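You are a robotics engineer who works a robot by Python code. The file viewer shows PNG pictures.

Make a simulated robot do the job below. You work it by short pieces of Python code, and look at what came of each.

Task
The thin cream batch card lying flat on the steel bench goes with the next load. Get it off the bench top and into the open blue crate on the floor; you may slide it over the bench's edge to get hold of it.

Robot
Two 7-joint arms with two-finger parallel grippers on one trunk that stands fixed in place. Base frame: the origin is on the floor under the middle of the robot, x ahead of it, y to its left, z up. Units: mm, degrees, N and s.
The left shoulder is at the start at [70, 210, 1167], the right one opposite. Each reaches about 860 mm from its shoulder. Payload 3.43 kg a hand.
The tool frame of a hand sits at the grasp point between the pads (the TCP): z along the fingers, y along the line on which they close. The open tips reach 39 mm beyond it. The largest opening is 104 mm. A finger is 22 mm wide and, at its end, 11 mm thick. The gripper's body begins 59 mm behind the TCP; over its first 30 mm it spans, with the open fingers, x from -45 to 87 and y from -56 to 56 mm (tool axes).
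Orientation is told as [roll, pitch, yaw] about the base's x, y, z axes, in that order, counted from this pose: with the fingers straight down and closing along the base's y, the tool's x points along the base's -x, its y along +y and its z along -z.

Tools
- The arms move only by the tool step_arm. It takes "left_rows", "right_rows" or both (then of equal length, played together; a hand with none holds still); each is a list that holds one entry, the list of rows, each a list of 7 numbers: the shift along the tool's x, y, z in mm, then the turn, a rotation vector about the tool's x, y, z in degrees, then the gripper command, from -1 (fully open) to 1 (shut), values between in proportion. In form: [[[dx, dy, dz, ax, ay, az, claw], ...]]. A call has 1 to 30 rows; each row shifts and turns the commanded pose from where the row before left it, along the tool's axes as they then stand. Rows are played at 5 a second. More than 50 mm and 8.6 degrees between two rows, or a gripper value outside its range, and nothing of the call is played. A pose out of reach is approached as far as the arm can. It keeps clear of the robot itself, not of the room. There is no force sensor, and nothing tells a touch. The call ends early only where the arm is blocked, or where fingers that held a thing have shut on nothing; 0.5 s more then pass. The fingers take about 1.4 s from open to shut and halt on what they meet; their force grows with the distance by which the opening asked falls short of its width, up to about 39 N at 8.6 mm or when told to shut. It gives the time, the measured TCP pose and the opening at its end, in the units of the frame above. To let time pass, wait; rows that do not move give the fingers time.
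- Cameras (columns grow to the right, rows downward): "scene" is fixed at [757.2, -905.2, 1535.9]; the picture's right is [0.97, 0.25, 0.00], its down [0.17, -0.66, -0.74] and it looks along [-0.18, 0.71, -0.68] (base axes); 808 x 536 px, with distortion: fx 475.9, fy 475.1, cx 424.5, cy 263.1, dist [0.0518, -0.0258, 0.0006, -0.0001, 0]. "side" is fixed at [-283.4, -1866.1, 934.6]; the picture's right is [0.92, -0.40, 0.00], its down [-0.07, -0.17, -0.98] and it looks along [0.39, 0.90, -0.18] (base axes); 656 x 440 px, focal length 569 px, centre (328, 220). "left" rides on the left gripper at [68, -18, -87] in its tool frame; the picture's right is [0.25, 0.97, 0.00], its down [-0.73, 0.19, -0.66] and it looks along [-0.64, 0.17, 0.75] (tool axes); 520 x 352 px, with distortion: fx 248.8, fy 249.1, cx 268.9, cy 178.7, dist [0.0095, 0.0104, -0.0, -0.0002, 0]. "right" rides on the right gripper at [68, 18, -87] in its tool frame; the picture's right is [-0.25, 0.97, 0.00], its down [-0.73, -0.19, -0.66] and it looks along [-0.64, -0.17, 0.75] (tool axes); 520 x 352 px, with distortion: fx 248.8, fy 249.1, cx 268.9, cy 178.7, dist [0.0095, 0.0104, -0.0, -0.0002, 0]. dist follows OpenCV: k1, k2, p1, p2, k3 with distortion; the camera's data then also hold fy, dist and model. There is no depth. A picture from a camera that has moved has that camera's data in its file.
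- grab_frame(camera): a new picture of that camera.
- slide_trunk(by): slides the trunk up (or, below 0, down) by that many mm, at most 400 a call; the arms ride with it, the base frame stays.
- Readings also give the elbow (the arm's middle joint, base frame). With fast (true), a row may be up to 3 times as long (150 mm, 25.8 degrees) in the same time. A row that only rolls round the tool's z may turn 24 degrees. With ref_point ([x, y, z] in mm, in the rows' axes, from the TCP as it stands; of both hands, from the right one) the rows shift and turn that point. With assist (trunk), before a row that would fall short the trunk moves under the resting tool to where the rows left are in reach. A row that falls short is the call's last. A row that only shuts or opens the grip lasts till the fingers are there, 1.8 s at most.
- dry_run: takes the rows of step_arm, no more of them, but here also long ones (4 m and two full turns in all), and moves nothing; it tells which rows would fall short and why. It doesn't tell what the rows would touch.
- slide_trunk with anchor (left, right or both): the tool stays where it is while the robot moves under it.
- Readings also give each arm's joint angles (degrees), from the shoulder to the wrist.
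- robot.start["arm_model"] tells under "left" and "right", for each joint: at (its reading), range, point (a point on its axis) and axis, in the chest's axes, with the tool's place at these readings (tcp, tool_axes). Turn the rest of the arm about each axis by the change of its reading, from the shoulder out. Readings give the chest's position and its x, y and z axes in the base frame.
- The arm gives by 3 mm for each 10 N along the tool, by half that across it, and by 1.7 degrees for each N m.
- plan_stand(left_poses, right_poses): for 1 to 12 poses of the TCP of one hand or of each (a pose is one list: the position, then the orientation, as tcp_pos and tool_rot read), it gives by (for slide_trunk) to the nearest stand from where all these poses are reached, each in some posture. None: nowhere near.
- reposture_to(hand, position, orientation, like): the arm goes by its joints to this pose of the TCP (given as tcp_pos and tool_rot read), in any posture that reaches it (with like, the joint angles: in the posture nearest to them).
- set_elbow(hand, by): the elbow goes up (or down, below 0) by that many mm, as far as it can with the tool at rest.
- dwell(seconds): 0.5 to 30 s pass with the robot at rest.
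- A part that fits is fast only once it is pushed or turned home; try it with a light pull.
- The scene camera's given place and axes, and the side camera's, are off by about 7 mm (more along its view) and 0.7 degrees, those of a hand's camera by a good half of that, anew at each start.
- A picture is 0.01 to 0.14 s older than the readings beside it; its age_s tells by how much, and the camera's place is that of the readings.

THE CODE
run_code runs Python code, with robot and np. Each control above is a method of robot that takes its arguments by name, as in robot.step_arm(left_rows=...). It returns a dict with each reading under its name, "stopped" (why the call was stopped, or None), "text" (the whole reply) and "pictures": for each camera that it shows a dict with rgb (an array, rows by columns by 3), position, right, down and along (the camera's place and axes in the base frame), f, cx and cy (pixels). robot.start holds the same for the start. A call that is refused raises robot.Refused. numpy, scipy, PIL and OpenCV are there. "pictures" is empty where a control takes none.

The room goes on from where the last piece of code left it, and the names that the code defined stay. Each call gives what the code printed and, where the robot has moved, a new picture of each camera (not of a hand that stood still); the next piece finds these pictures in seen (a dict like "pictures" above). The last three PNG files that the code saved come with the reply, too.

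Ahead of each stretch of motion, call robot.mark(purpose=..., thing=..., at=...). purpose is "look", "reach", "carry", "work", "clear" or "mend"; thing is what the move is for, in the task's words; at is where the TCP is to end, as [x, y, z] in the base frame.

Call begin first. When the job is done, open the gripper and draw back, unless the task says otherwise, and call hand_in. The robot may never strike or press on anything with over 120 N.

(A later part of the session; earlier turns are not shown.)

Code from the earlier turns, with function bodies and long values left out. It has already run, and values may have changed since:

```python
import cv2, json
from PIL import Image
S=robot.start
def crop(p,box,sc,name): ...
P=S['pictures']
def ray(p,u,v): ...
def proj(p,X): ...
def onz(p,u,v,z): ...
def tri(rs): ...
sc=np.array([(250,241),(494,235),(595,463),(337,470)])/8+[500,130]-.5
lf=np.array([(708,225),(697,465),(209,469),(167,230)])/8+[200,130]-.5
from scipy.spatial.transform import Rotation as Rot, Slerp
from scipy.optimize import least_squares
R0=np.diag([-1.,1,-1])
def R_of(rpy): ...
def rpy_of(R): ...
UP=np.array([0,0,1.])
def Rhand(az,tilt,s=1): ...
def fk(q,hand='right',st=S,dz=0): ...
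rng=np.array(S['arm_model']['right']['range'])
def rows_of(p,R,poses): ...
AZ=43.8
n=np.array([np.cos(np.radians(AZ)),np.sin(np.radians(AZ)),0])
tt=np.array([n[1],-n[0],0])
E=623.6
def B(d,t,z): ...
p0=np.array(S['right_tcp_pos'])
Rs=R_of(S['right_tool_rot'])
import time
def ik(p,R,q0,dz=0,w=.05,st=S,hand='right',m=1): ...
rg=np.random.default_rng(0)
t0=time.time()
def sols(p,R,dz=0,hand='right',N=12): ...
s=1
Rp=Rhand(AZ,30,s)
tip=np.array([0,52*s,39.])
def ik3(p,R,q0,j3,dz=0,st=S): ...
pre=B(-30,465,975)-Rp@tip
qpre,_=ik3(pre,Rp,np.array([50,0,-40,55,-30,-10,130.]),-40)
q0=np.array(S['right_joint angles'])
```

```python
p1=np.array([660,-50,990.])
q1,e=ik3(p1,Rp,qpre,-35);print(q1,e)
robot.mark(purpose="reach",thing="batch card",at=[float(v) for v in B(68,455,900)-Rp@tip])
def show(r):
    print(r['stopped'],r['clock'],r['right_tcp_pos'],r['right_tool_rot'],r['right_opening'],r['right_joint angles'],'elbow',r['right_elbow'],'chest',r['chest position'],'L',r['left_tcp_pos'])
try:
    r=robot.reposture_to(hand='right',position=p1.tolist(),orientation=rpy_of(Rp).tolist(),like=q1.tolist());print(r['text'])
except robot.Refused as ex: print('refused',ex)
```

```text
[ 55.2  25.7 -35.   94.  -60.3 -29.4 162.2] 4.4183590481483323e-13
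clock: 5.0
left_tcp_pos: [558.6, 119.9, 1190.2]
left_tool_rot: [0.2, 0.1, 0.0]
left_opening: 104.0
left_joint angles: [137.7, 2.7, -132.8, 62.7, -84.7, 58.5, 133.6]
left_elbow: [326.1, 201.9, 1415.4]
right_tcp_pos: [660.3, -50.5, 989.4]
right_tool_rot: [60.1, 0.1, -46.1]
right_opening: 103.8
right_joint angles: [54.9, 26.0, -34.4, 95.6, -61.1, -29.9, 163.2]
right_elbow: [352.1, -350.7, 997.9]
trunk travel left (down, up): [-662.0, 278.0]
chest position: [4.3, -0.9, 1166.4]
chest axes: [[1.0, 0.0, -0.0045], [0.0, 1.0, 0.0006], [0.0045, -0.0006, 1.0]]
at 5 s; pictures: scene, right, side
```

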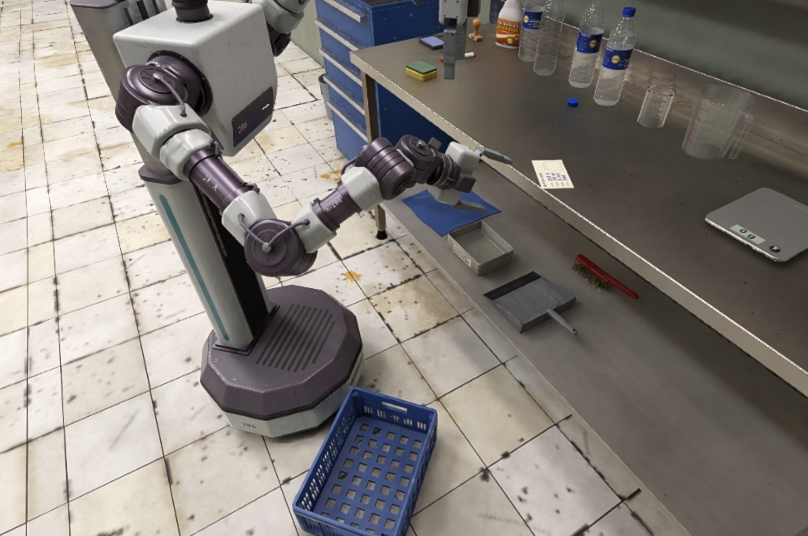

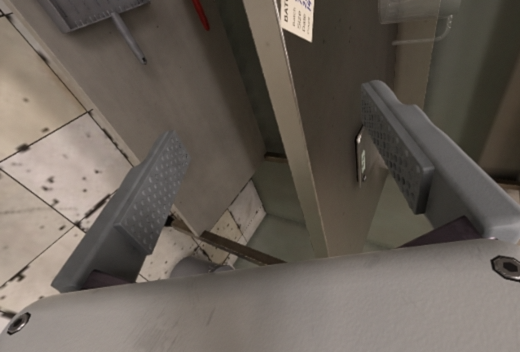

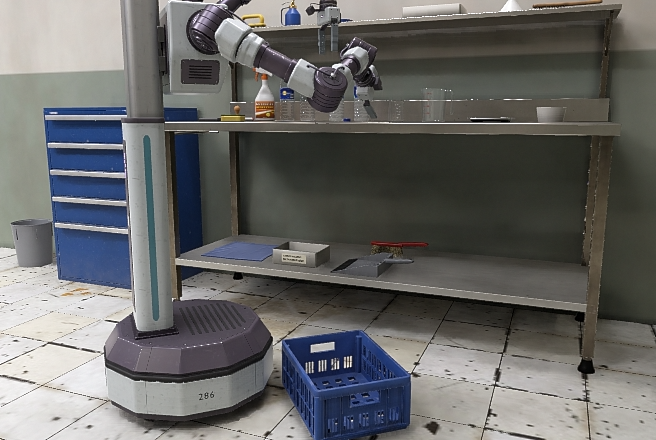

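```python
V1=dict(seen);r1=r
pr=V1['right'];print(pr['position'])
CL=np.array([onz(P['left'],*a,900) for a in lf])
print(proj(pr,CL))
Rm=R_of(r['right_tool_rot']);pm=np.array(r['right_tcp_pos'])
T=np.array([[x,y,39] for y in (52,-52) for x in (11,-11)],float)
print(proj(pr,T@Rm.T+pm))
crop(pr,(230,0,350,90),8,'a.png')
crop(pr,(340,65,460,230),7,'b.png')
crop(pr,(100,115,220,270),7,'c.png')
```

```text
[ 564.3  -46.8 1049.4]
[[ 279.8 -138.4]
 [ 315.1  -81.5]
 [ 308.2   47.8]
 [ 276.9   34. ]]
[[361.1  85.6]
 [361.6 123.3]
 [175.9 131.2]
 [193.  160.7]]
at 5 s; pictures: a.png, b.png, c.png
```

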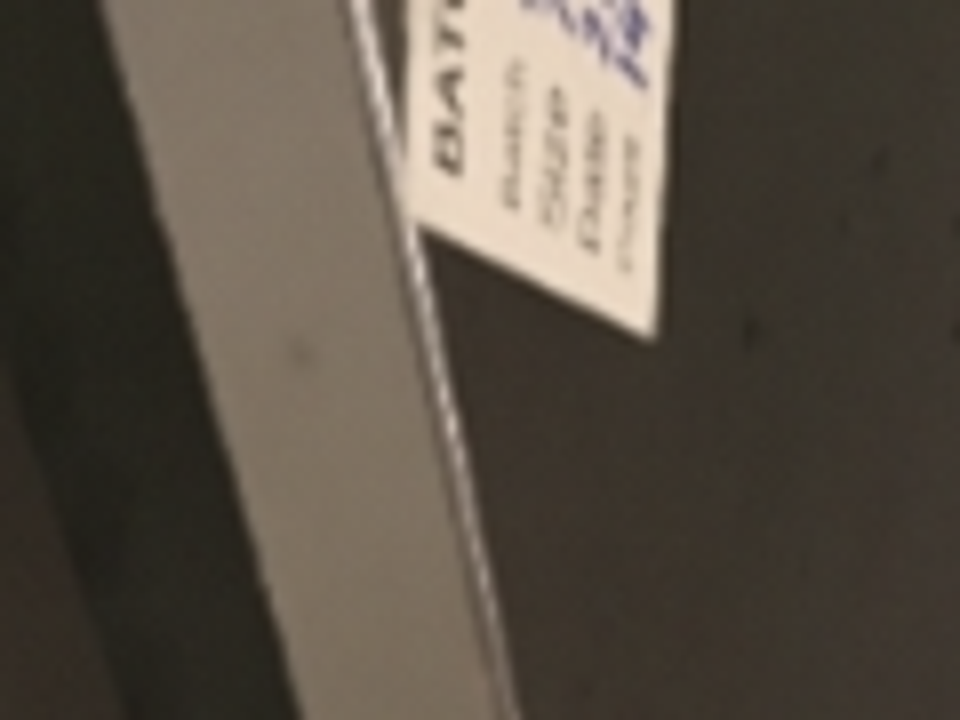

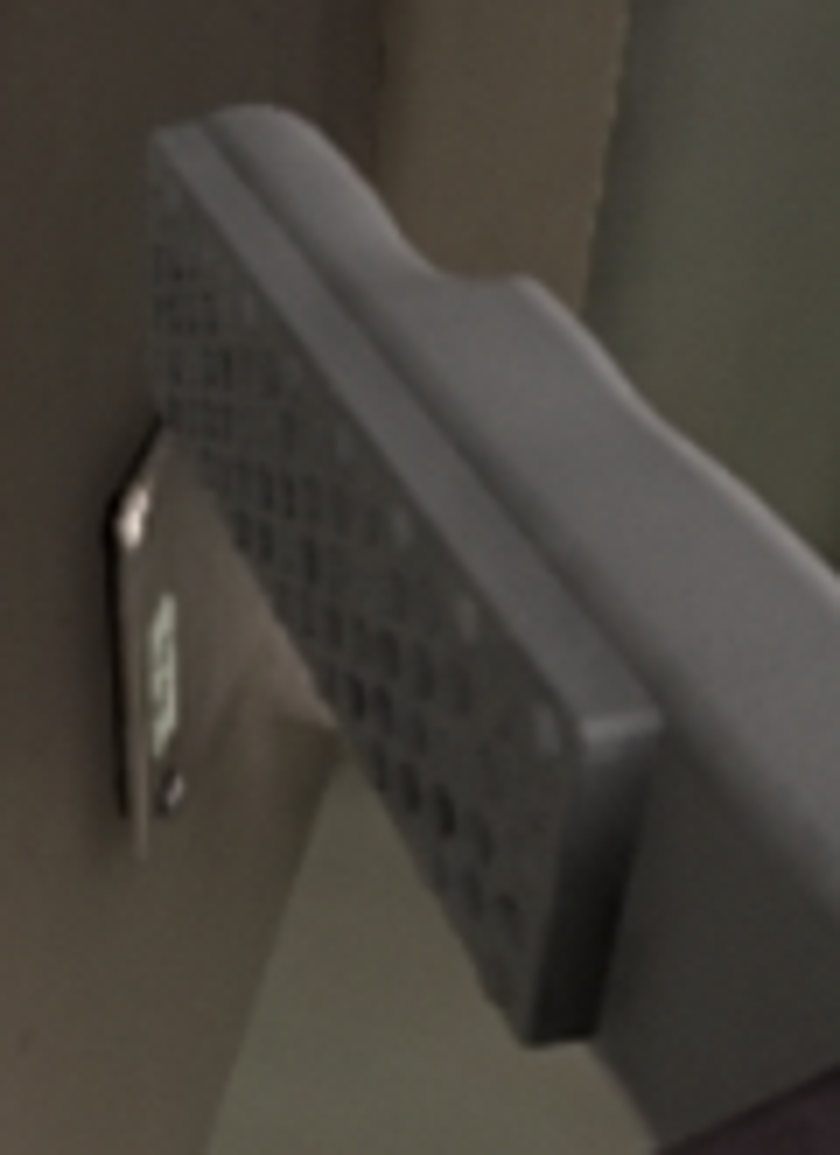

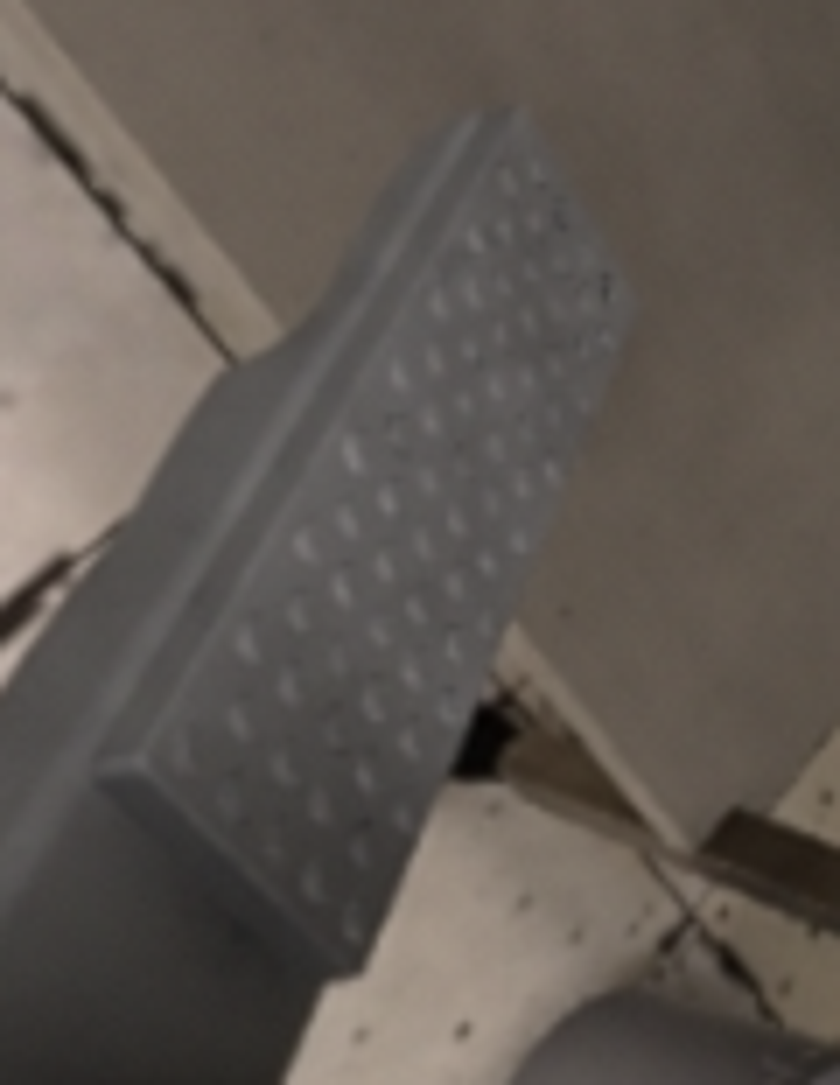

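```python
up=np.array([(152,133),(157,405),(578,735),(528,1047)])/7+[340,65]-.5
lo=np.array([(524,105),(638,305),(143,764),(366,970)])/7+[100,115]-.5
padR=np.r_[up,lo]
def adj(p,x):
    A=np.stack([p['right'],p['down'],p['along']],1); A2=A@Rot.from_rotvec(x[3:6],degrees=True).as_matrix()
    q=dict(p);q['position']=p['position']+A@x[:3];q['right'],q['down'],q['along']=A2.T;return q
def padpts(zb,w=11,o=52): return np.array([[x,y,z] for y in (o,-o) for z in (39,zb) for x in (w,-w)],float)
def f(x): return np.r_[((proj(adj(pr,x),padpts(x[6],x[7])@Rm.T+pm)-padR)/.6).ravel(),x[:3]/2.5,x[3:6]/.3,(x[7]-11)/1]
rr=least_squares(f,np.r_[np.zeros(6),-25,11]);np.set_printoptions(precision=2);print(rr.x,rr.fun)
xR=rr.x
rc=np.array([(655,343),(395,214)])/8+[230,0]-.5
for x in (np.zeros(6),xR):
  for i,a in zip((2,3),rc):
    print(tri([ray(adj(pr,x),*a),ray(P['left'],*lf[i])]))
crop(P['left'],(70,70,190,230),7,'a.png')
crop(P['left'],(320,120,440,270),7,'b.png')
```

```text
[  1.52   0.44   1.79  -0.09  -0.25  -0.36 -28.38  10.54] [ 0.04  1.28 -0.38 -1.97  1.07 -0.46 -1.21  0.46 -0.58  0.14  0.07  0.45
  0.52 -0.88  0.03  1.14  0.61  0.17  0.72 -0.29 -0.83 -1.19 -0.46]
(array([846.  , 104.2 , 908.75]), [np.float64(0.9019033378295332), np.float64(0.9019033378295854)])
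(array([774.09,  84.67, 907.84]), [np.float64(1.5343400121965218), np.float64(1.5343400121965904)])
(array([848.61, 104.11, 906.25]), [np.float64(0.724262636047135), np.float64(0.7242626360472636)])
(array([776.08,  84.37, 905.8 ]), [np.float64(1.1539970158740025), np.float64(1.1539970158737658)])
at 5 s; pictures: a.png, b.png
```

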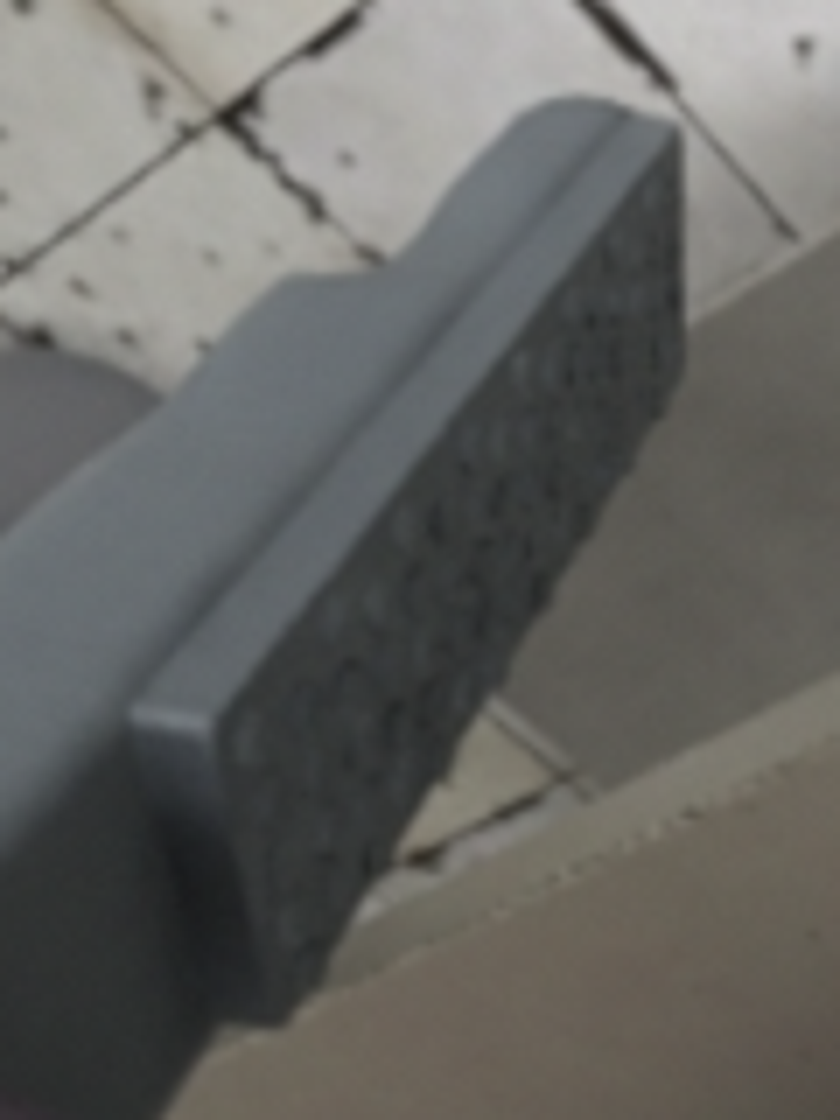

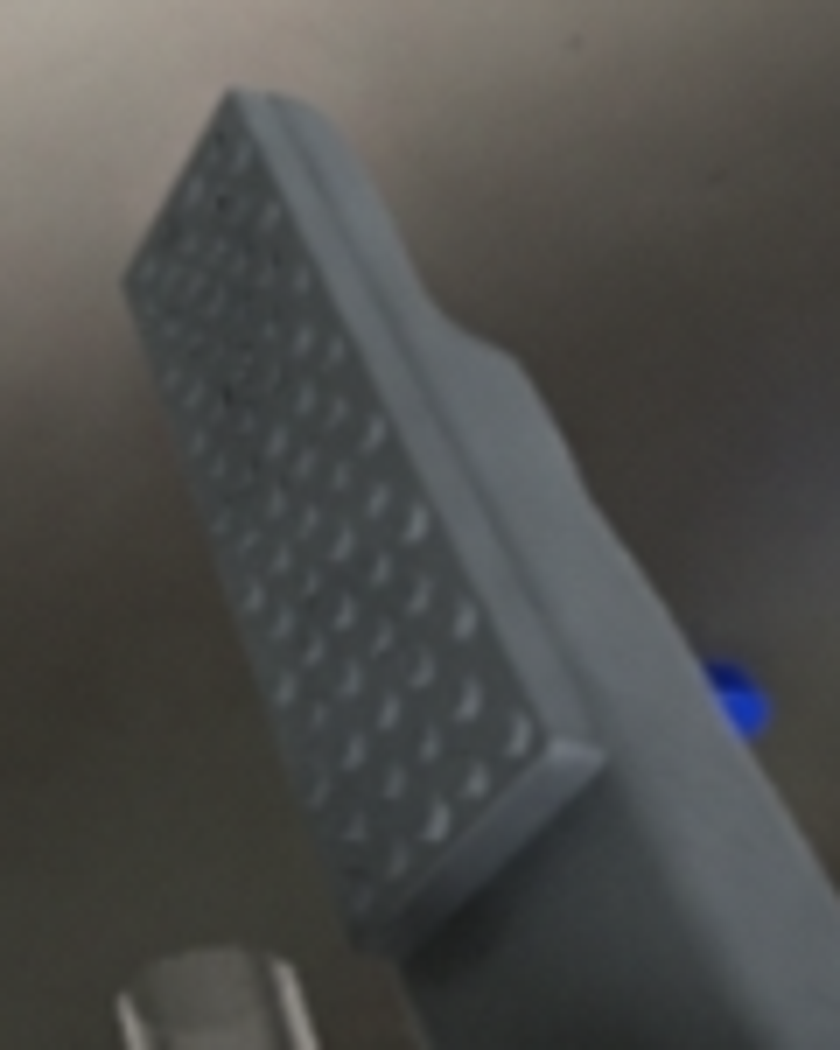

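```python
def cur(r): return np.array(r['right_tcp_pos']),R_of(r['right_tool_rot'])
def line(pa,Ra,pb,Rb,N,ga,gb=None):
    gb=ga if gb is None else gb
    sl=Slerp([0,1],Rot.from_matrix([Ra,Rb]));o=[]
    for k in range(1,N+1):
        u=k/N;u=.3*u+.7*u*u*(3-2*u);u=min(u,1.);o.append((pa+(pb-pa)*u,sl(u).as_matrix(),ga+(gb-ga)*u))
    return o
pm,Rm=cur(r)
p2=B(50,452,932)-Rp@tip
rows=rows_of(pm,Rm,line(pm,Rm,p2,Rp,8,-1))
d=robot.dry_run(right_rows=[rows+[[*map(float,Rp.T@(n*15-UP*30)),0,0,0,-1]]]);print(d['text'])
if 'would fall short' not in d['text']:
    r=robot.step_arm(right_rows=[rows]);show(r);print(p2)
```

```text
every row is in reach
None 7.2 [756.4, 99.9, 906.6] [60.1, 0.0, -46.1] 103.8 [61.1, 0.4, -45.3, 50.0, -34.2, -22.5, 134.0] elbow [390.4, -190.8, 1013.7] chest [5.9, 0.7, 1166.8] L [558.4, 121.4, 1189.5]
[755.88  98.62 906.47]
at 7 s; pictures: scene, right, side
```

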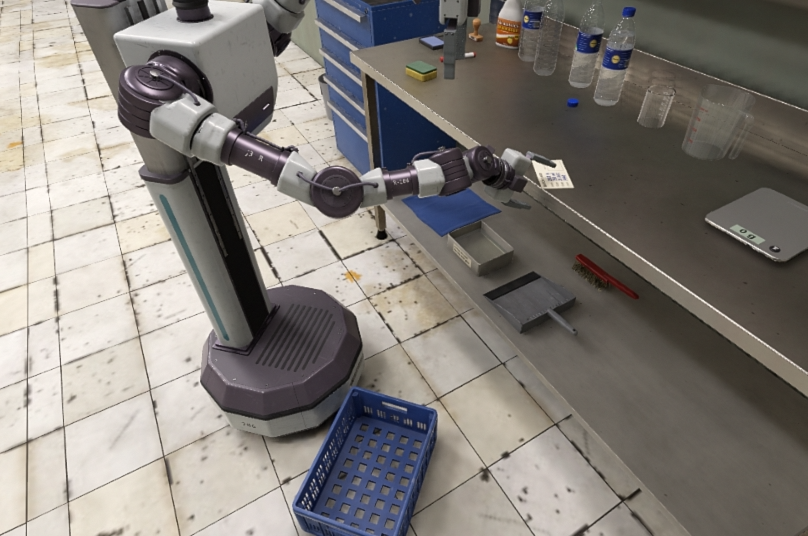

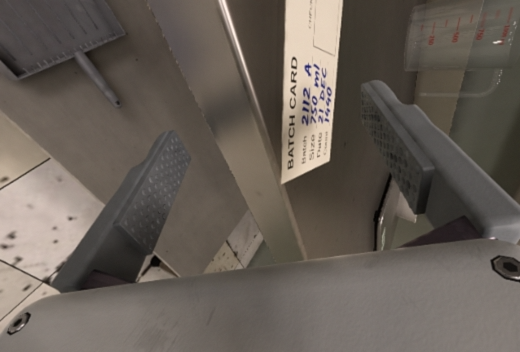

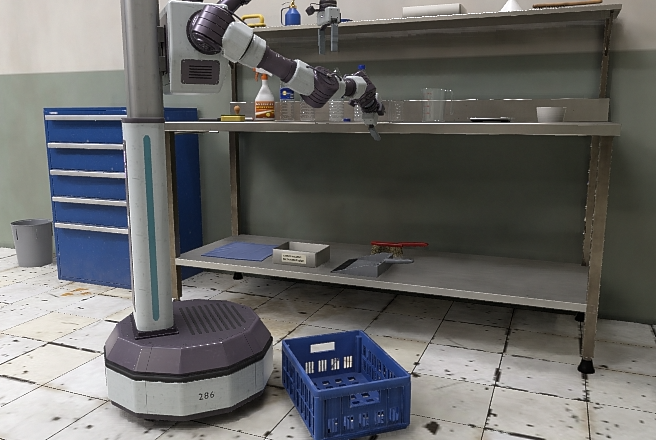

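```python
V2=dict(seen);r2=r
crop(V2['right'],(250,110,370,200),8,'a.png')
crop(V2['right'],(130,0,420,280),4,'b.png')
g=robot.grab_frame(camera='left');L2=g['pictures']['left'];crop(L2,(130,40,390,240),4,'c.png')
```

```text
at 7 s; pictures: a.png, b.png, c.png
```

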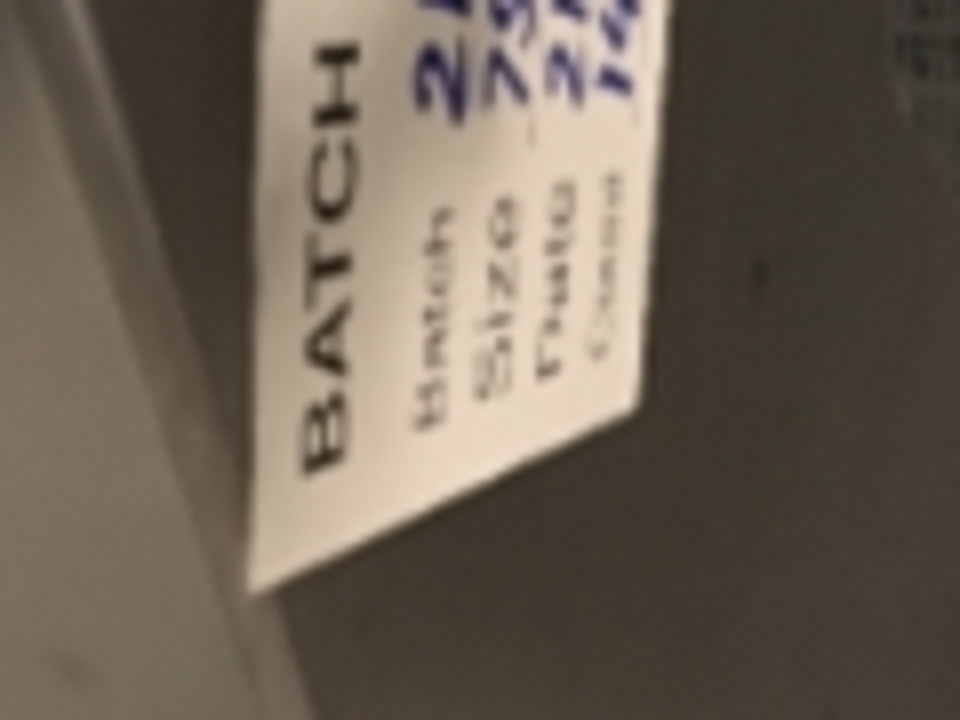

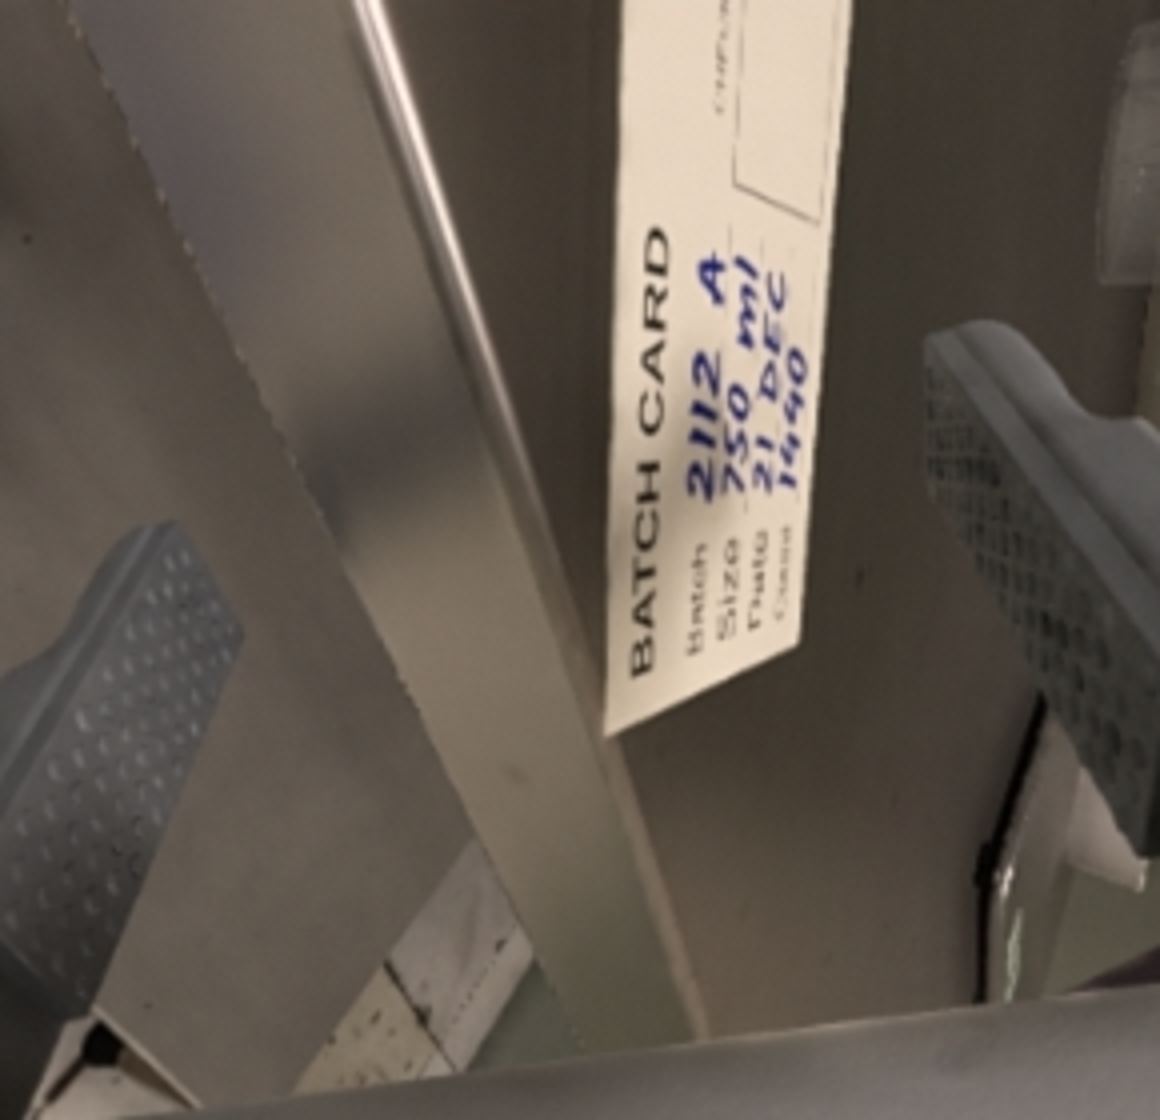

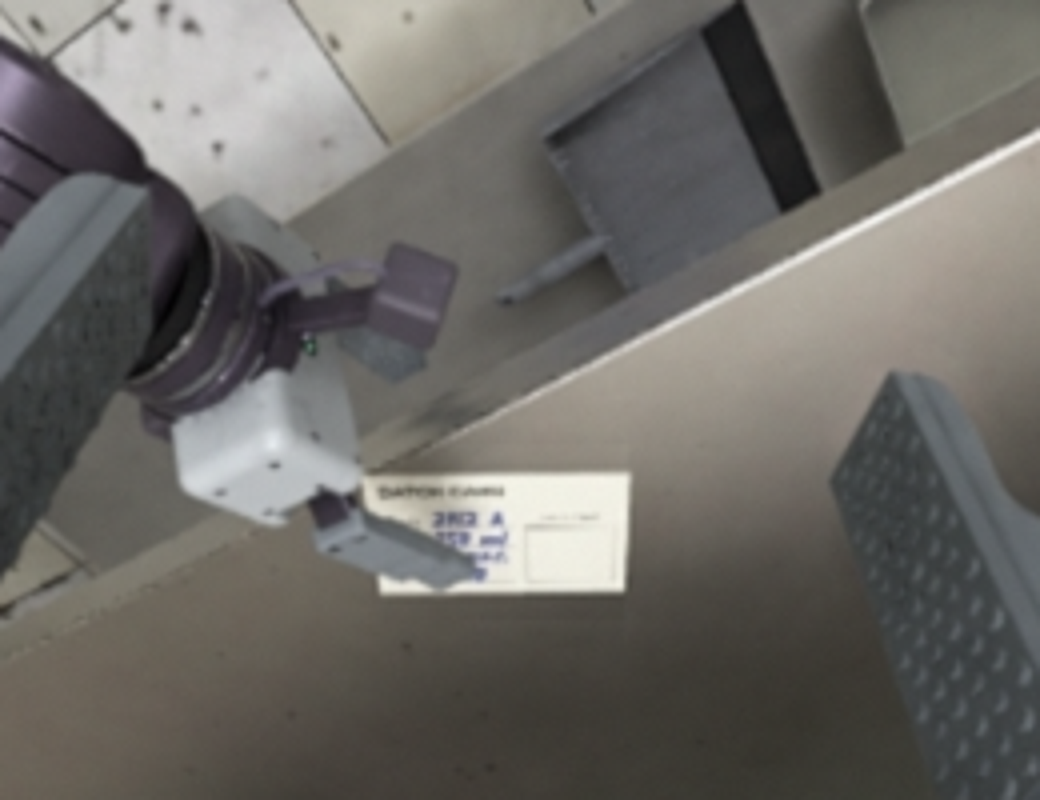

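```python
rc2=np.array([(638,408),(247,598)])/8+[250,110]-.5
def dt(X): X=np.atleast_2d(X);return np.stack([X@n-E,X@tt,X[:,2]],1)
for a,b in zip(rc,rc2):
    X,e=tri([ray(adj(V1['right'],xR),*a),ray(adj(V2['right'],xR),*b)]);print(X,dt(X),e)
padL=np.r_[np.array([(232,88),(120,283),(550,742),(365,965)])/7+[320,120]-.5, np.array([(682,122),(686,375),(217,722),(285,1028)])/7+[70,70]-.5]
pl,Rl=np.array(S['left_tcp_pos']),R_of(S['left_tool_rot'])
def card(c):
    a=np.radians(c[3]);u=np.array([np.cos(a),np.sin(a),0]);v=np.array([-u[1],u[0],0])
    return np.array([c[:3]+u*c[4]/2*i+v*c[5]/2*j for i,j in ((-1,1),(1,1),(1,-1),(-1,-1))])
def linres(p,uv,A_,B_):
    o,d=ray(p,*uv);m=np.cross(A_-o,B_-o);return (m@d)/np.linalg.norm(m)*p['f']
def f(x):
    xr,xl,xs,c,pd=x[:6],x[6:12],x[12:18],x[18:24],x[24:26];K=card(c)
    a1,a2=adj(V1['right'],xr),adj(V2['right'],xr)
    pa,Ra=cur(r2)
    return np.r_[((proj(a2,padpts(*pd)@Ra.T+pa)-padR)/.7).ravel(),((proj(adj(P['left'],xl),padpts(*pd)@Rl.T+pl)-padL)/.8).ravel(),
      ((proj(a1,K[2:])-rc)/.5).ravel(),((proj(a2,K[2:])-rc2)/.5).ravel(),((proj(adj(P['left'],xl),K)-lf)/.5).ravel(),((proj(adj(P['scene'],xs),K)-sc)/.5).ravel(),
      linres(a2,(621/4+129.5,0),K[0],K[3])/.5,linres(a2,(854/4+129.5,0),K[1],K[2])/.5,
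      xr[:3]/2.5,xr[3:]/.3,xl[:3]/2.5,xl[3:]/.3,xs[:3]/6,xs[3:]/.5,pd[1]-11]
rr=least_squares(f,np.r_[np.zeros(18),797,154,906,15,76,126,-28,11]);x=rr.x;print(x,np.abs(rr.fun).max(),np.sqrt(np.diag(np.linalg.inv(rr.jac.T@rr.jac)))[18:24])
xR,xL,xS,cc=x[:6],x[6:12],x[12:18],x[18:24];print(dt(card(cc)),dt(cc[:3]))
a1,a2=adj(V1['right'],xR),adj(V2['right'],xR)
# apron's lower edge
def f2(y):
    A_,B_=B(y[0],400,y[2]),B(y[1],600,y[2])
    return [linres(a2,(u/4+129.5,v/4-.5),A_,B_) for u,v in ((65,0),(240,355),(410,690),(582,1050))]+[linres(a1,(u/8+229.5,v/8-.5),A_,B_) for u,v in ((100,0),(305,720))]
print(least_squares(f2,[0,0,865]).x)
for u,v in ((385,0),(550,520),(710,1040)): print(dt(onz(a2,u/4+129.5,v/4-.5,cc[2]-.5)))
print(dt(cur(r2)[0]+cur(r2)[1]@tip))
```

```text
[864.93 113.49 896.94] [[ 79.22 516.74 896.94]] [np.float64(0.3161047970509343), np.float64(0.31610479705064404)]
[787.32  92.52 896.96] [[  8.69 478.16 896.96]] [np.float64(0.11557132244546688), np.float64(0.11557132244541418)]
[  2.69   1.93   1.55   0.09  -0.31  -0.39   5.06  -1.59  -2.41  -0.67
   0.38  -0.02  -2.35  -2.15   0.92  -0.11  -0.08   0.17 807.26 164.11
 898.65  15.55  78.4  128.68 -28.84  10.53] 2.240655567606224 [1.29 0.52 0.64 0.23 0.7  0.92]
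[[ 68.56 365.06 898.65]
 [137.62 402.17 898.65]
 [ 76.7  515.52 898.65]
 [  7.64 478.41 898.65]] [[ 72.63 440.29 898.65]]
[  6.02  11.16 862.13]
[[  9.68 390.29 898.15]]
[[ 11.06 444.06 898.15]]
[[ 12.6  567.52 898.15]]
[[ 51.21 451.33 932.24]]
at 7 s; pictures: none, as the robot has not moved
```

```python
pm,Rm=cur(r)
p3=B(72,451,895.5)-Rp@tip
way=line(pm,Rm,p3+UP*6,Rp,4,-1)+[(p3+UP*2.5,Rp,-1),(p3,Rp,-1)]
rows=rows_of(pm,Rm,way)
d=robot.dry_run(right_rows=[rows]);print(d['text'])
if 'would fall short' not in d['text']:
    robot.mark(purpose="reach",thing="batch card",at=p3.tolist())
    r=robot.step_arm(right_rows=[rows]);show(r);print(p3,dt(cur(r)[0]+cur(r)[1]@tip))
    crop(r['pictures']['right'],(200,0,460,220),4,'a.png')
```

```text
every row is in reach
None 8.5 [771.9, 114.2, 874.6] [60.7, -0.3, -46.5] 103.8 [63.5, -6.0, -46.8, 32.3, -28.4, -13.0, 127.1] elbow [392.1, -152.1, 1028.6] chest [3.1, 0.5, 1167.4] L [557.9, 121.6, 1191.0]
[771.07 114.57 869.97] [[ 72.03 452.01 900.86]]
Traceback (most recent call last):
  File "code13", line 10, in <module>
    crop(r['pictures']['right'],(200,0,460,220),4,'a.png')
         ~~~~~~~~~~~~~^^^^^^^^^
KeyError: 'right'
at 9 s; pictures: scene, right, side
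```

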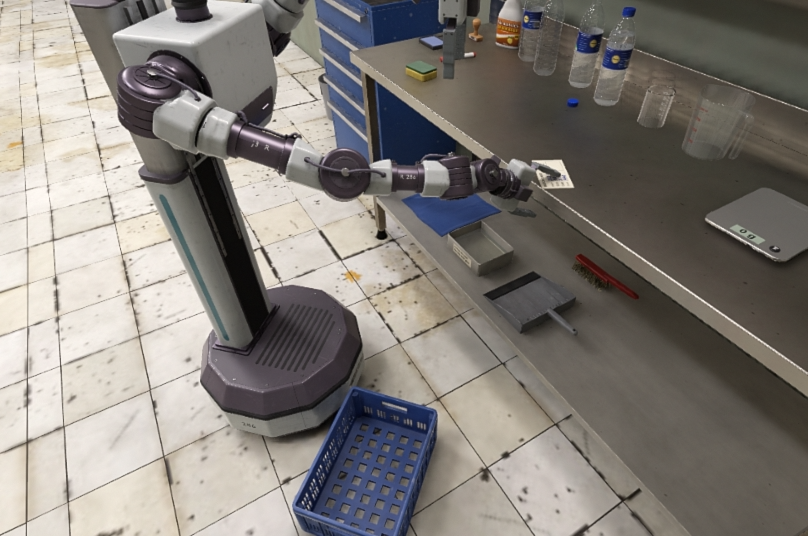

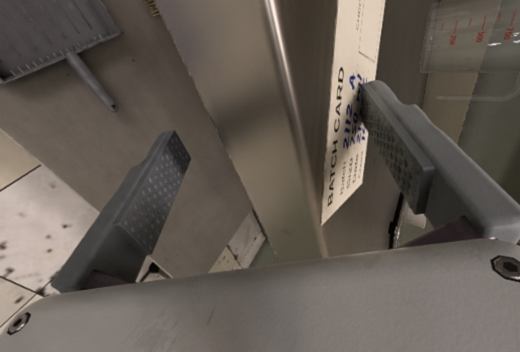

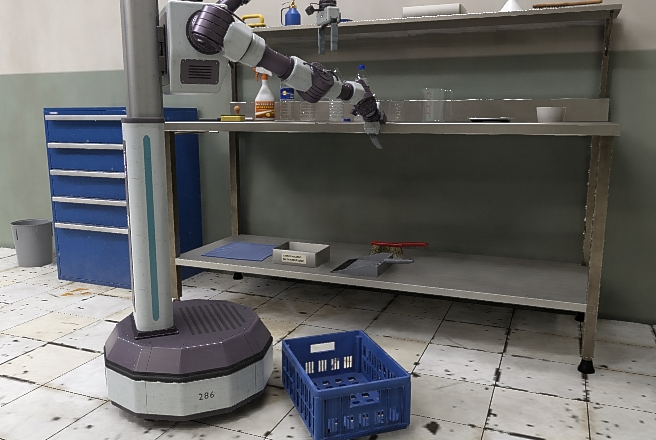

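```python
V3=dict(seen);r3=r
p4=p3-n*48-UP*.7
rows=rows_of(p3,Rp,line(p3-UP*.7,Rp,p4,Rp,7,-1))
robot.mark(purpose="work",thing="batch card",at=p4.tolist())
r=robot.step_arm(right_rows=[rows]);show(r);print(p4,dt(cur(r)[0]+cur(r)[1]@tip))
L4=robot.grab_frame(camera='left')['pictures']['left'];crop(L4,(170,100,330,220),6,'c.png')
```

```text
None 10.3 [737.3, 82.8, 874.1] [61.1, -0.1, -46.5] 103.8 [55.2, 4.4, -46.9, 57.3, -31.0, -22.4, 134.0] elbow [375.2, -212.7, 980.4] chest [3.6, 0.7, 1167.2] L [558.7, 121.0, 1189.9]
[736.43  81.35 869.27] [[ 25.14 450.82 900.78]]
at 10 s; pictures: scene, right, side, c.png
```

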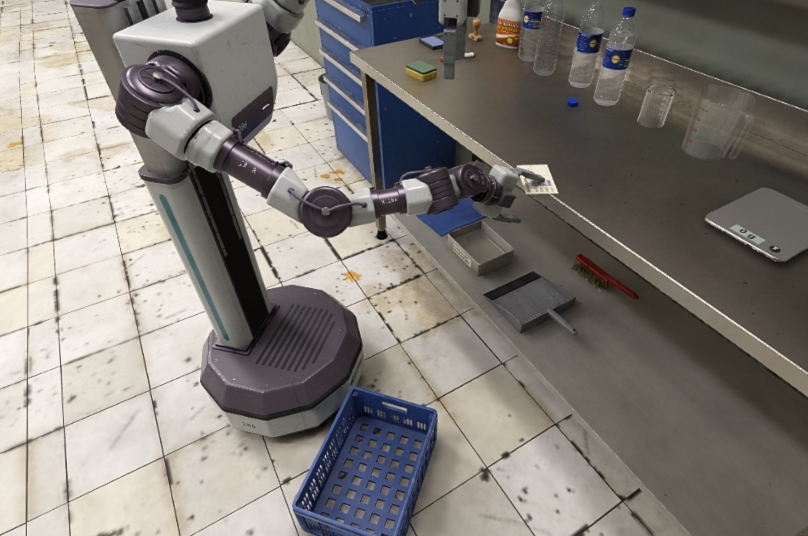

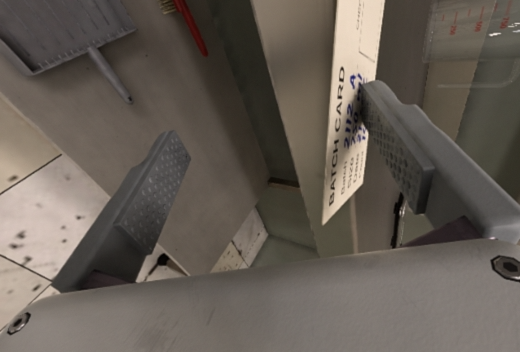

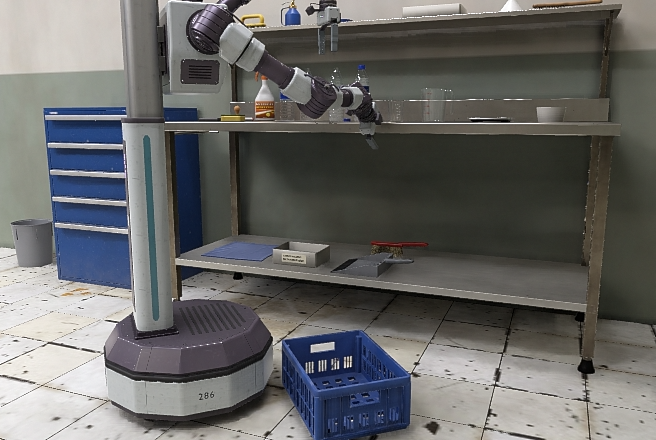

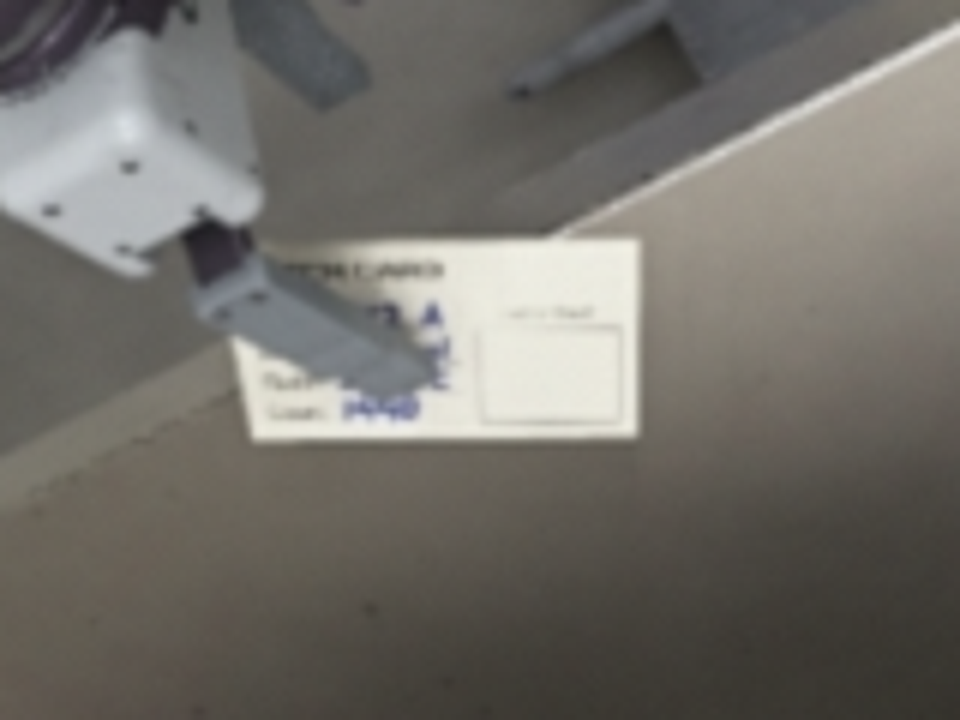

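```python
V4=dict(seen);r4=r
f_old=f
rr=least_squares(lambda x:np.r_[f_old(x),(x[20]-900.6)/.4],x);x=rr.x;print(x,np.abs(rr.fun).max())
xR,xL,xS,cc=x[:6],x[6:12],x[12:18],x[18:24];print(dt(card(cc)),dt(cc[:3]))
l4=adj(L4,xL)
K4=np.array([onz(l4,u/6+169.5,v/6+99.5,cc[2]) for u,v in ((642,238),(638,437),(253,441))]);K4=np.r_[K4,[K4[0]+K4[2]-K4[1]]]
print('card',dt(K4),dt(K4.mean(0)))
print('edge L',dt(np.array([onz(l4,u/6+169.5,v/6+99.5,cc[2]-1.5) for u,v in ((960,22),(560,236),(40,492))])))
a1,a2,a4=[adj(V['right'],xR) for V in (V1,V2,V4)]
print(least_squares(f2,[0,0,865]).x)
crop(V4['right'],(220,0,420,270),4,'a.png')
```

```text
[  2.52   2.61   1.22   0.35  -0.22  -0.42   5.    -1.09  -2.68  -0.51
   0.42  -0.01  -2.52  -3.02   1.78  -0.08  -0.16   0.12 804.7  163.83
 900.05  15.67  77.88 128.1  -29.21  10.52] 1.9997725616571198
[[ 66.45 363.88 900.05]
 [135.13 400.59 900.05]
 [ 74.74 513.57 900.05]
 [  6.06 476.86 900.05]] [[ 70.6  438.73 900.05]]
card [[ 21.39 363.36 900.05]
 [ 88.91 400.51 900.05]
 [ 28.13 512.51 900.05]
 [-39.39 475.35 900.05]] [[ 24.76 437.93 900.05]]
edge L [[  4.02 257.83 898.55]
 [  9.74 384.74 898.55]
 [ 11.83 590.87 898.55]]
[  5.01  10.85 863.14]
at 10 s; pictures: a.png
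```

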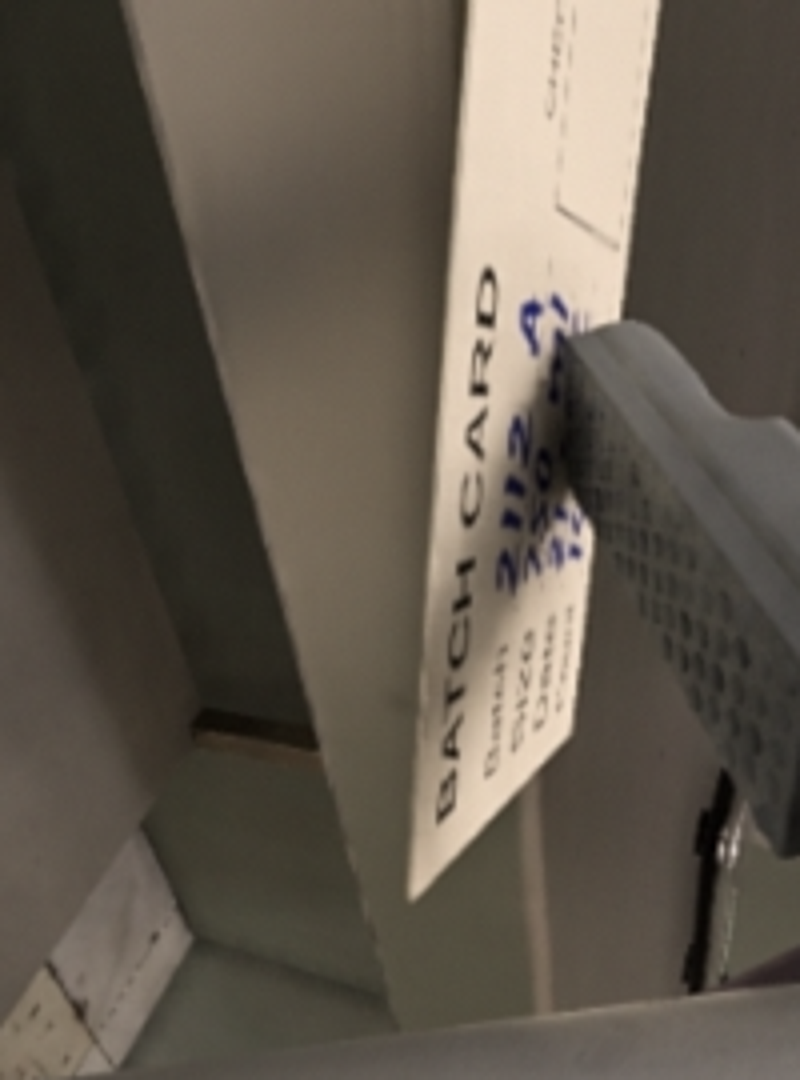

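```python
G=lambda mm:1-2*mm/104
Rg=Rhand(AZ,0);p5=B(-41.5,465,901)
pa=p4+UP*11
way=[(p4+UP*5,Rp,-1),(pa,Rp,-1)]+line(pa,Rp,p5,Rg,7,-1,G(36))
rows=rows_of(p4,Rp,way)
d=robot.dry_run(right_rows=[rows]);print(d['text'])
if 'would fall short' not in d['text']:
    robot.mark(purpose="reach",thing="batch card",at=p5.tolist())
    r=robot.step_arm(right_rows=[rows]);show(r);print(p5,dt(cur(r)[0]))
    L5=robot.grab_frame(camera='left')['pictures']['left'];crop(L5,(170,100,330,220),6,'c.png')
```

```text
every row is in reach
None 12.5 [740.7, 66.2, 900.8] [89.8, 0.0, -46.5] 36.1 [44.9, 5.5, -42.7, 57.7, -11.2, 5.3, 121.3] elbow [337.9, -223.6, 931.0] chest [5.5, 1.0, 1167.3] L [559.4, 122.1, 1188.9]
[741.98  67.28 901.  ] [[-43.17 464.89 900.8 ]]
at 12 s; pictures: scene, right, side, c.png
```

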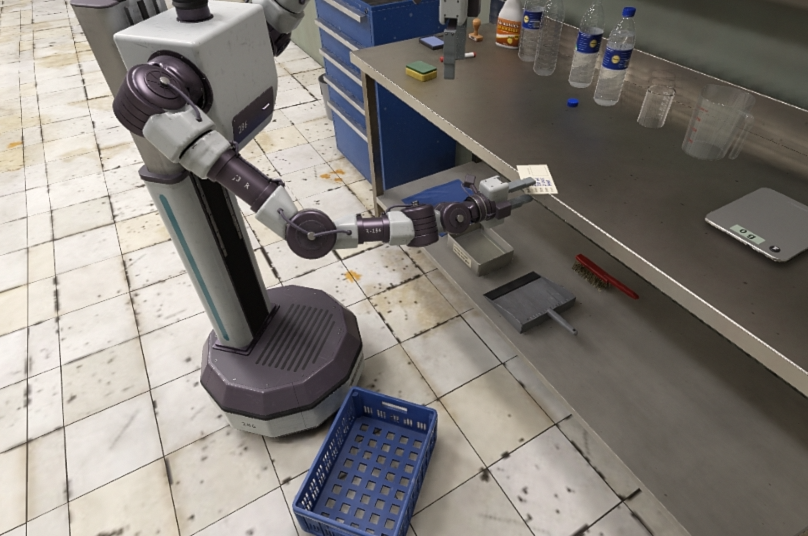

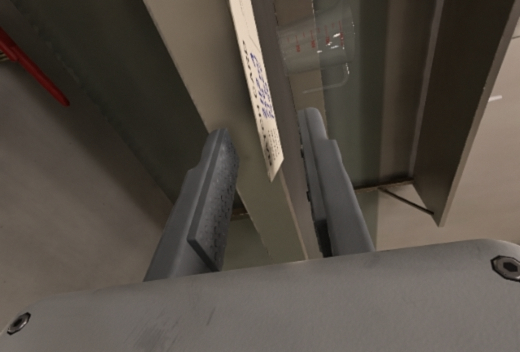

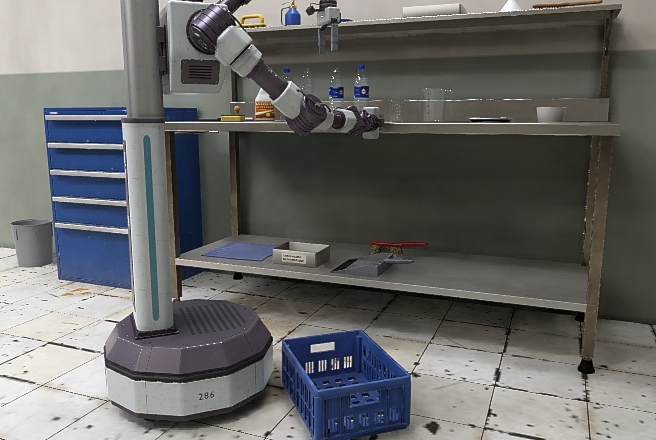

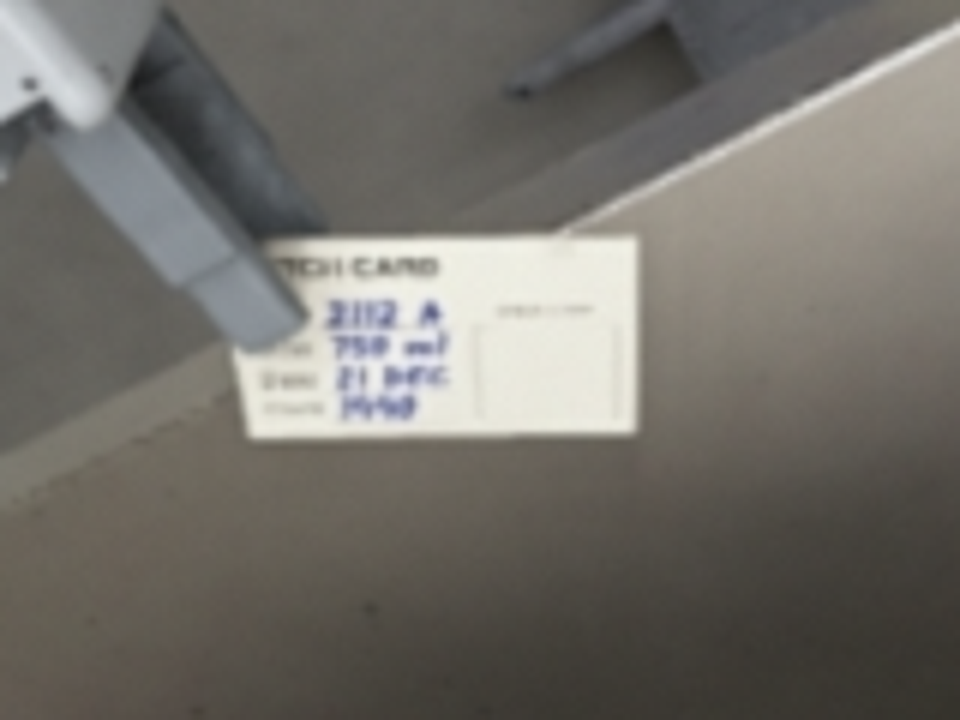

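```python
V5=dict(seen);r5=r;a5=adj(V5['right'],xR);pm,Rm=cur(r)
im=cv2.resize(V5['right']['rgb'][80:220,190:350],None,fx=6,fy=6,interpolation=cv2.INTER_CUBIC)
for X,c in ((K4,(255,0,0)),(padpts(-29,10.5,18)@Rm.T+pm,(0,255,0))):
    for u,v in proj(a5,X): cv2.circle(im,(int((u+.5-190)*6),int((v+.5-80)*6)),3,c,-1)
Image.fromarray(im).save('a.png')
Kt=(K4-pm)@Rm;print('card in tool',Kt)
Cr=np.array([[309,-105],[600,-125],[573,-510],[278,-487.]]);Cc=np.r_[Cr.mean(0),0];print(Cc)
# level the card's far long edge
e=Kt[1]-Kt[2];e[1]=0;e/=np.linalg.norm(e);sk=np.degrees(np.arctan2(e[2],e[0]));print(sk)
for az in (-94,-45,-4,40,86):
  for tl in (45,60):
    Rc=Rhand(az,tl)@Rot.from_rotvec([0,sk,0],degrees=True).as_matrix()
    W=Kt@Rc.T;pc=Cc-W.mean(0);pc[2]=15-W[:,2].min()
    for dz in (-500,-600):
      q,e_=ik3(pc,Rc,np.array([20,30,-60,80,-10,-10,120.]),-60,dz)
      print(az,tl,dz,pc,q,round(e_,1),'elb',fk(q,dz=dz)[2][3],'wr',fk(q,dz=dz)[2][5])
print(W[:,2])
```

```text
card in tool [[101.87  -0.53  64.03]
 [ 65.07  -0.29 131.74]
 [-47.24  -0.5   71.56]
 [-10.44  -0.74   3.84]]
[ 440.   -306.75    0.  ]
28.18722489688557
-94 45 -500 [ 386.33 -270.15   75.73] [  6.01  10.97 -60.    68.44  86.28 -55.18 152.54] 0.0 elb [ 121.62 -251.96  317.82] wr [ 300.91 -139.57  200.06]
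-94 45 -600 [ 386.33 -270.15   75.73] [  9.89  12.29 -60.    92.33 120.3  -53.08 109.45] 0.0 elb [ 145.02 -260.07  223.19] wr [ 300.97 -139.52  200.04]
-94 60 -500 [ 385.64 -279.91   89.2 ] [  3.68  24.17 -60.    88.56  72.36 -65.71 168.32] 0.0 elb [ 106.12 -331.57  334.84] wr [ 297.67 -185.68  241.47]
-94 60 -600 [ 385.64 -279.91   89.2 ] [ 12.32  20.15 -60.   105.85 130.12 -66.2  103.26] 0.0 elb [ 157.4  -307.8   236.61] wr [ 297.75 -185.6   241.46]
-45 45 -500 [ 377.16 -323.25   75.73] [ -5.56  43.71 -60.    89.19  39.91 -27.3  167.62] 0.0 elb [  57.98 -436.57  392.94] wr [ 222.58 -302.06  200.07]
-45 45 -600 [ 377.16 -323.25   75.73] [ -6.76  54.55 -60.   112.76  45.83 -40.46 160.29] 0.0 elb [  57.79 -484.18  340.36] wr [ 222.58 -302.05  200.06]
-45 60 -500 [ 384.08 -330.17   89.2 ] [  0.49  54.05 -60.    96.42  16.11 -31.87 191.19] 0.0 elb [  86.63 -482.21  438.35] wr [ 255.28 -334.76  241.49]
-45 60 -600 [ 384.08 -330.17   89.2 ] [  3.02  66.77 -60.   117.04  12.23 -43.68 197.53] 0.0 elb [  93.3  -526.09  404.76] wr [ 255.29 -334.77  241.49]
-4 45 -500 [ 403.4  -360.42   75.73] [  5.03  55.02 -60.    73.17   6.94  14.5  162.85] 0.0 elb [ 104.36 -486.05  445.05] wr [ 272.83 -445.85  200.06]
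-4 45 -600 [ 403.4  -360.42   75.73] [  4.5   70.28 -60.    96.59   7.72   3.57 168.99] 0.0 elb [  95.95 -535.57  425.06] wr [ 272.84 -445.85  200.07]
-4 60 -500 [ 413.16 -361.11   89.2 ] [ 13.79  58.64 -60.    77.17 -14.01   8.52 171.51] 0.0 elb [ 133.64 -499.7   470.3 ] wr [ 318.94 -449.08  241.47]
-4 60 -600 [ 413.16 -361.11   89.2 ] [ 16.62  72.44 -60.    98.05 -16.05   1.38 181.53] 0.0 elb [ 121.83 -540.77  445.64] wr [ 318.95 -449.08  241.48]
40 45 -500 [ 450.96 -370.78   75.73] [ 38.1   39.39 -73.02  24.02 -49.87  49.72 108.12] 27.3 elb [ 257.18 -413.08  442.93] wr [ 394.72 -504.15  217.02]
40 45 -600 [ 450.96 -370.78   75.73] [ 40.11  50.26 -60.    42.03 -66.93  40.2  106.79] 0.0 elb [ 240.39 -466.42  388.64] wr [ 416.28 -522.93  200.04]
40 60 -500 [ 458.45 -364.49   89.2 ] [ 43.95  36.66 -65.75  21.04 -66.47  29.53 105.38] 19.5 elb [ 287.67 -399.99  459.6 ] wr [ 433.83 -478.98  253.83]
40 60 -600 [ 458.45 -364.49   89.2 ] [ 45.39  50.54 -60.    49.59 -73.04  24.38 120.34] 0.0 elb [ 255.29 -467.62  406.02] wr [ 451.69 -493.24  241.46]
86 45 -500 [ 493.67 -343.35   75.73] [  51.05   24.87 -130.79   11.53  -16.54   77.5   121.48] 96.3 elb [ 315.14 -338.72  443.93] wr [ 504.27 -455.74  245.43]
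86 45 -600 [ 493.67 -343.35   75.73] [ 59.06  32.91 -72.85  20.54 -89.87  21.65  64.7 ] 70.8 elb [ 343.33 -378.78  414.23] wr [ 504.56 -439.39  250.35]
86 60 -500 [ 494.36 -333.59   89.2 ] [ 53.87  25.78 -70.23  14.75 -77.97   7.71  69.4 ] 73.0 elb [ 343.87 -338.92  480.35] wr [ 501.91 -393.55  291.84]
86 60 -600 [ 494.36 -333.59   89.2 ] [ 62.05  27.72 -64.98  13.78 -93.48   1.92  68.46] 46.1 elb [ 364.55 -350.98  425.94] wr [ 530.09 -406.64  271.35]
[ -7.47 -74.09 -74.2   -7.57]
at 12 s; pictures: a.png
```

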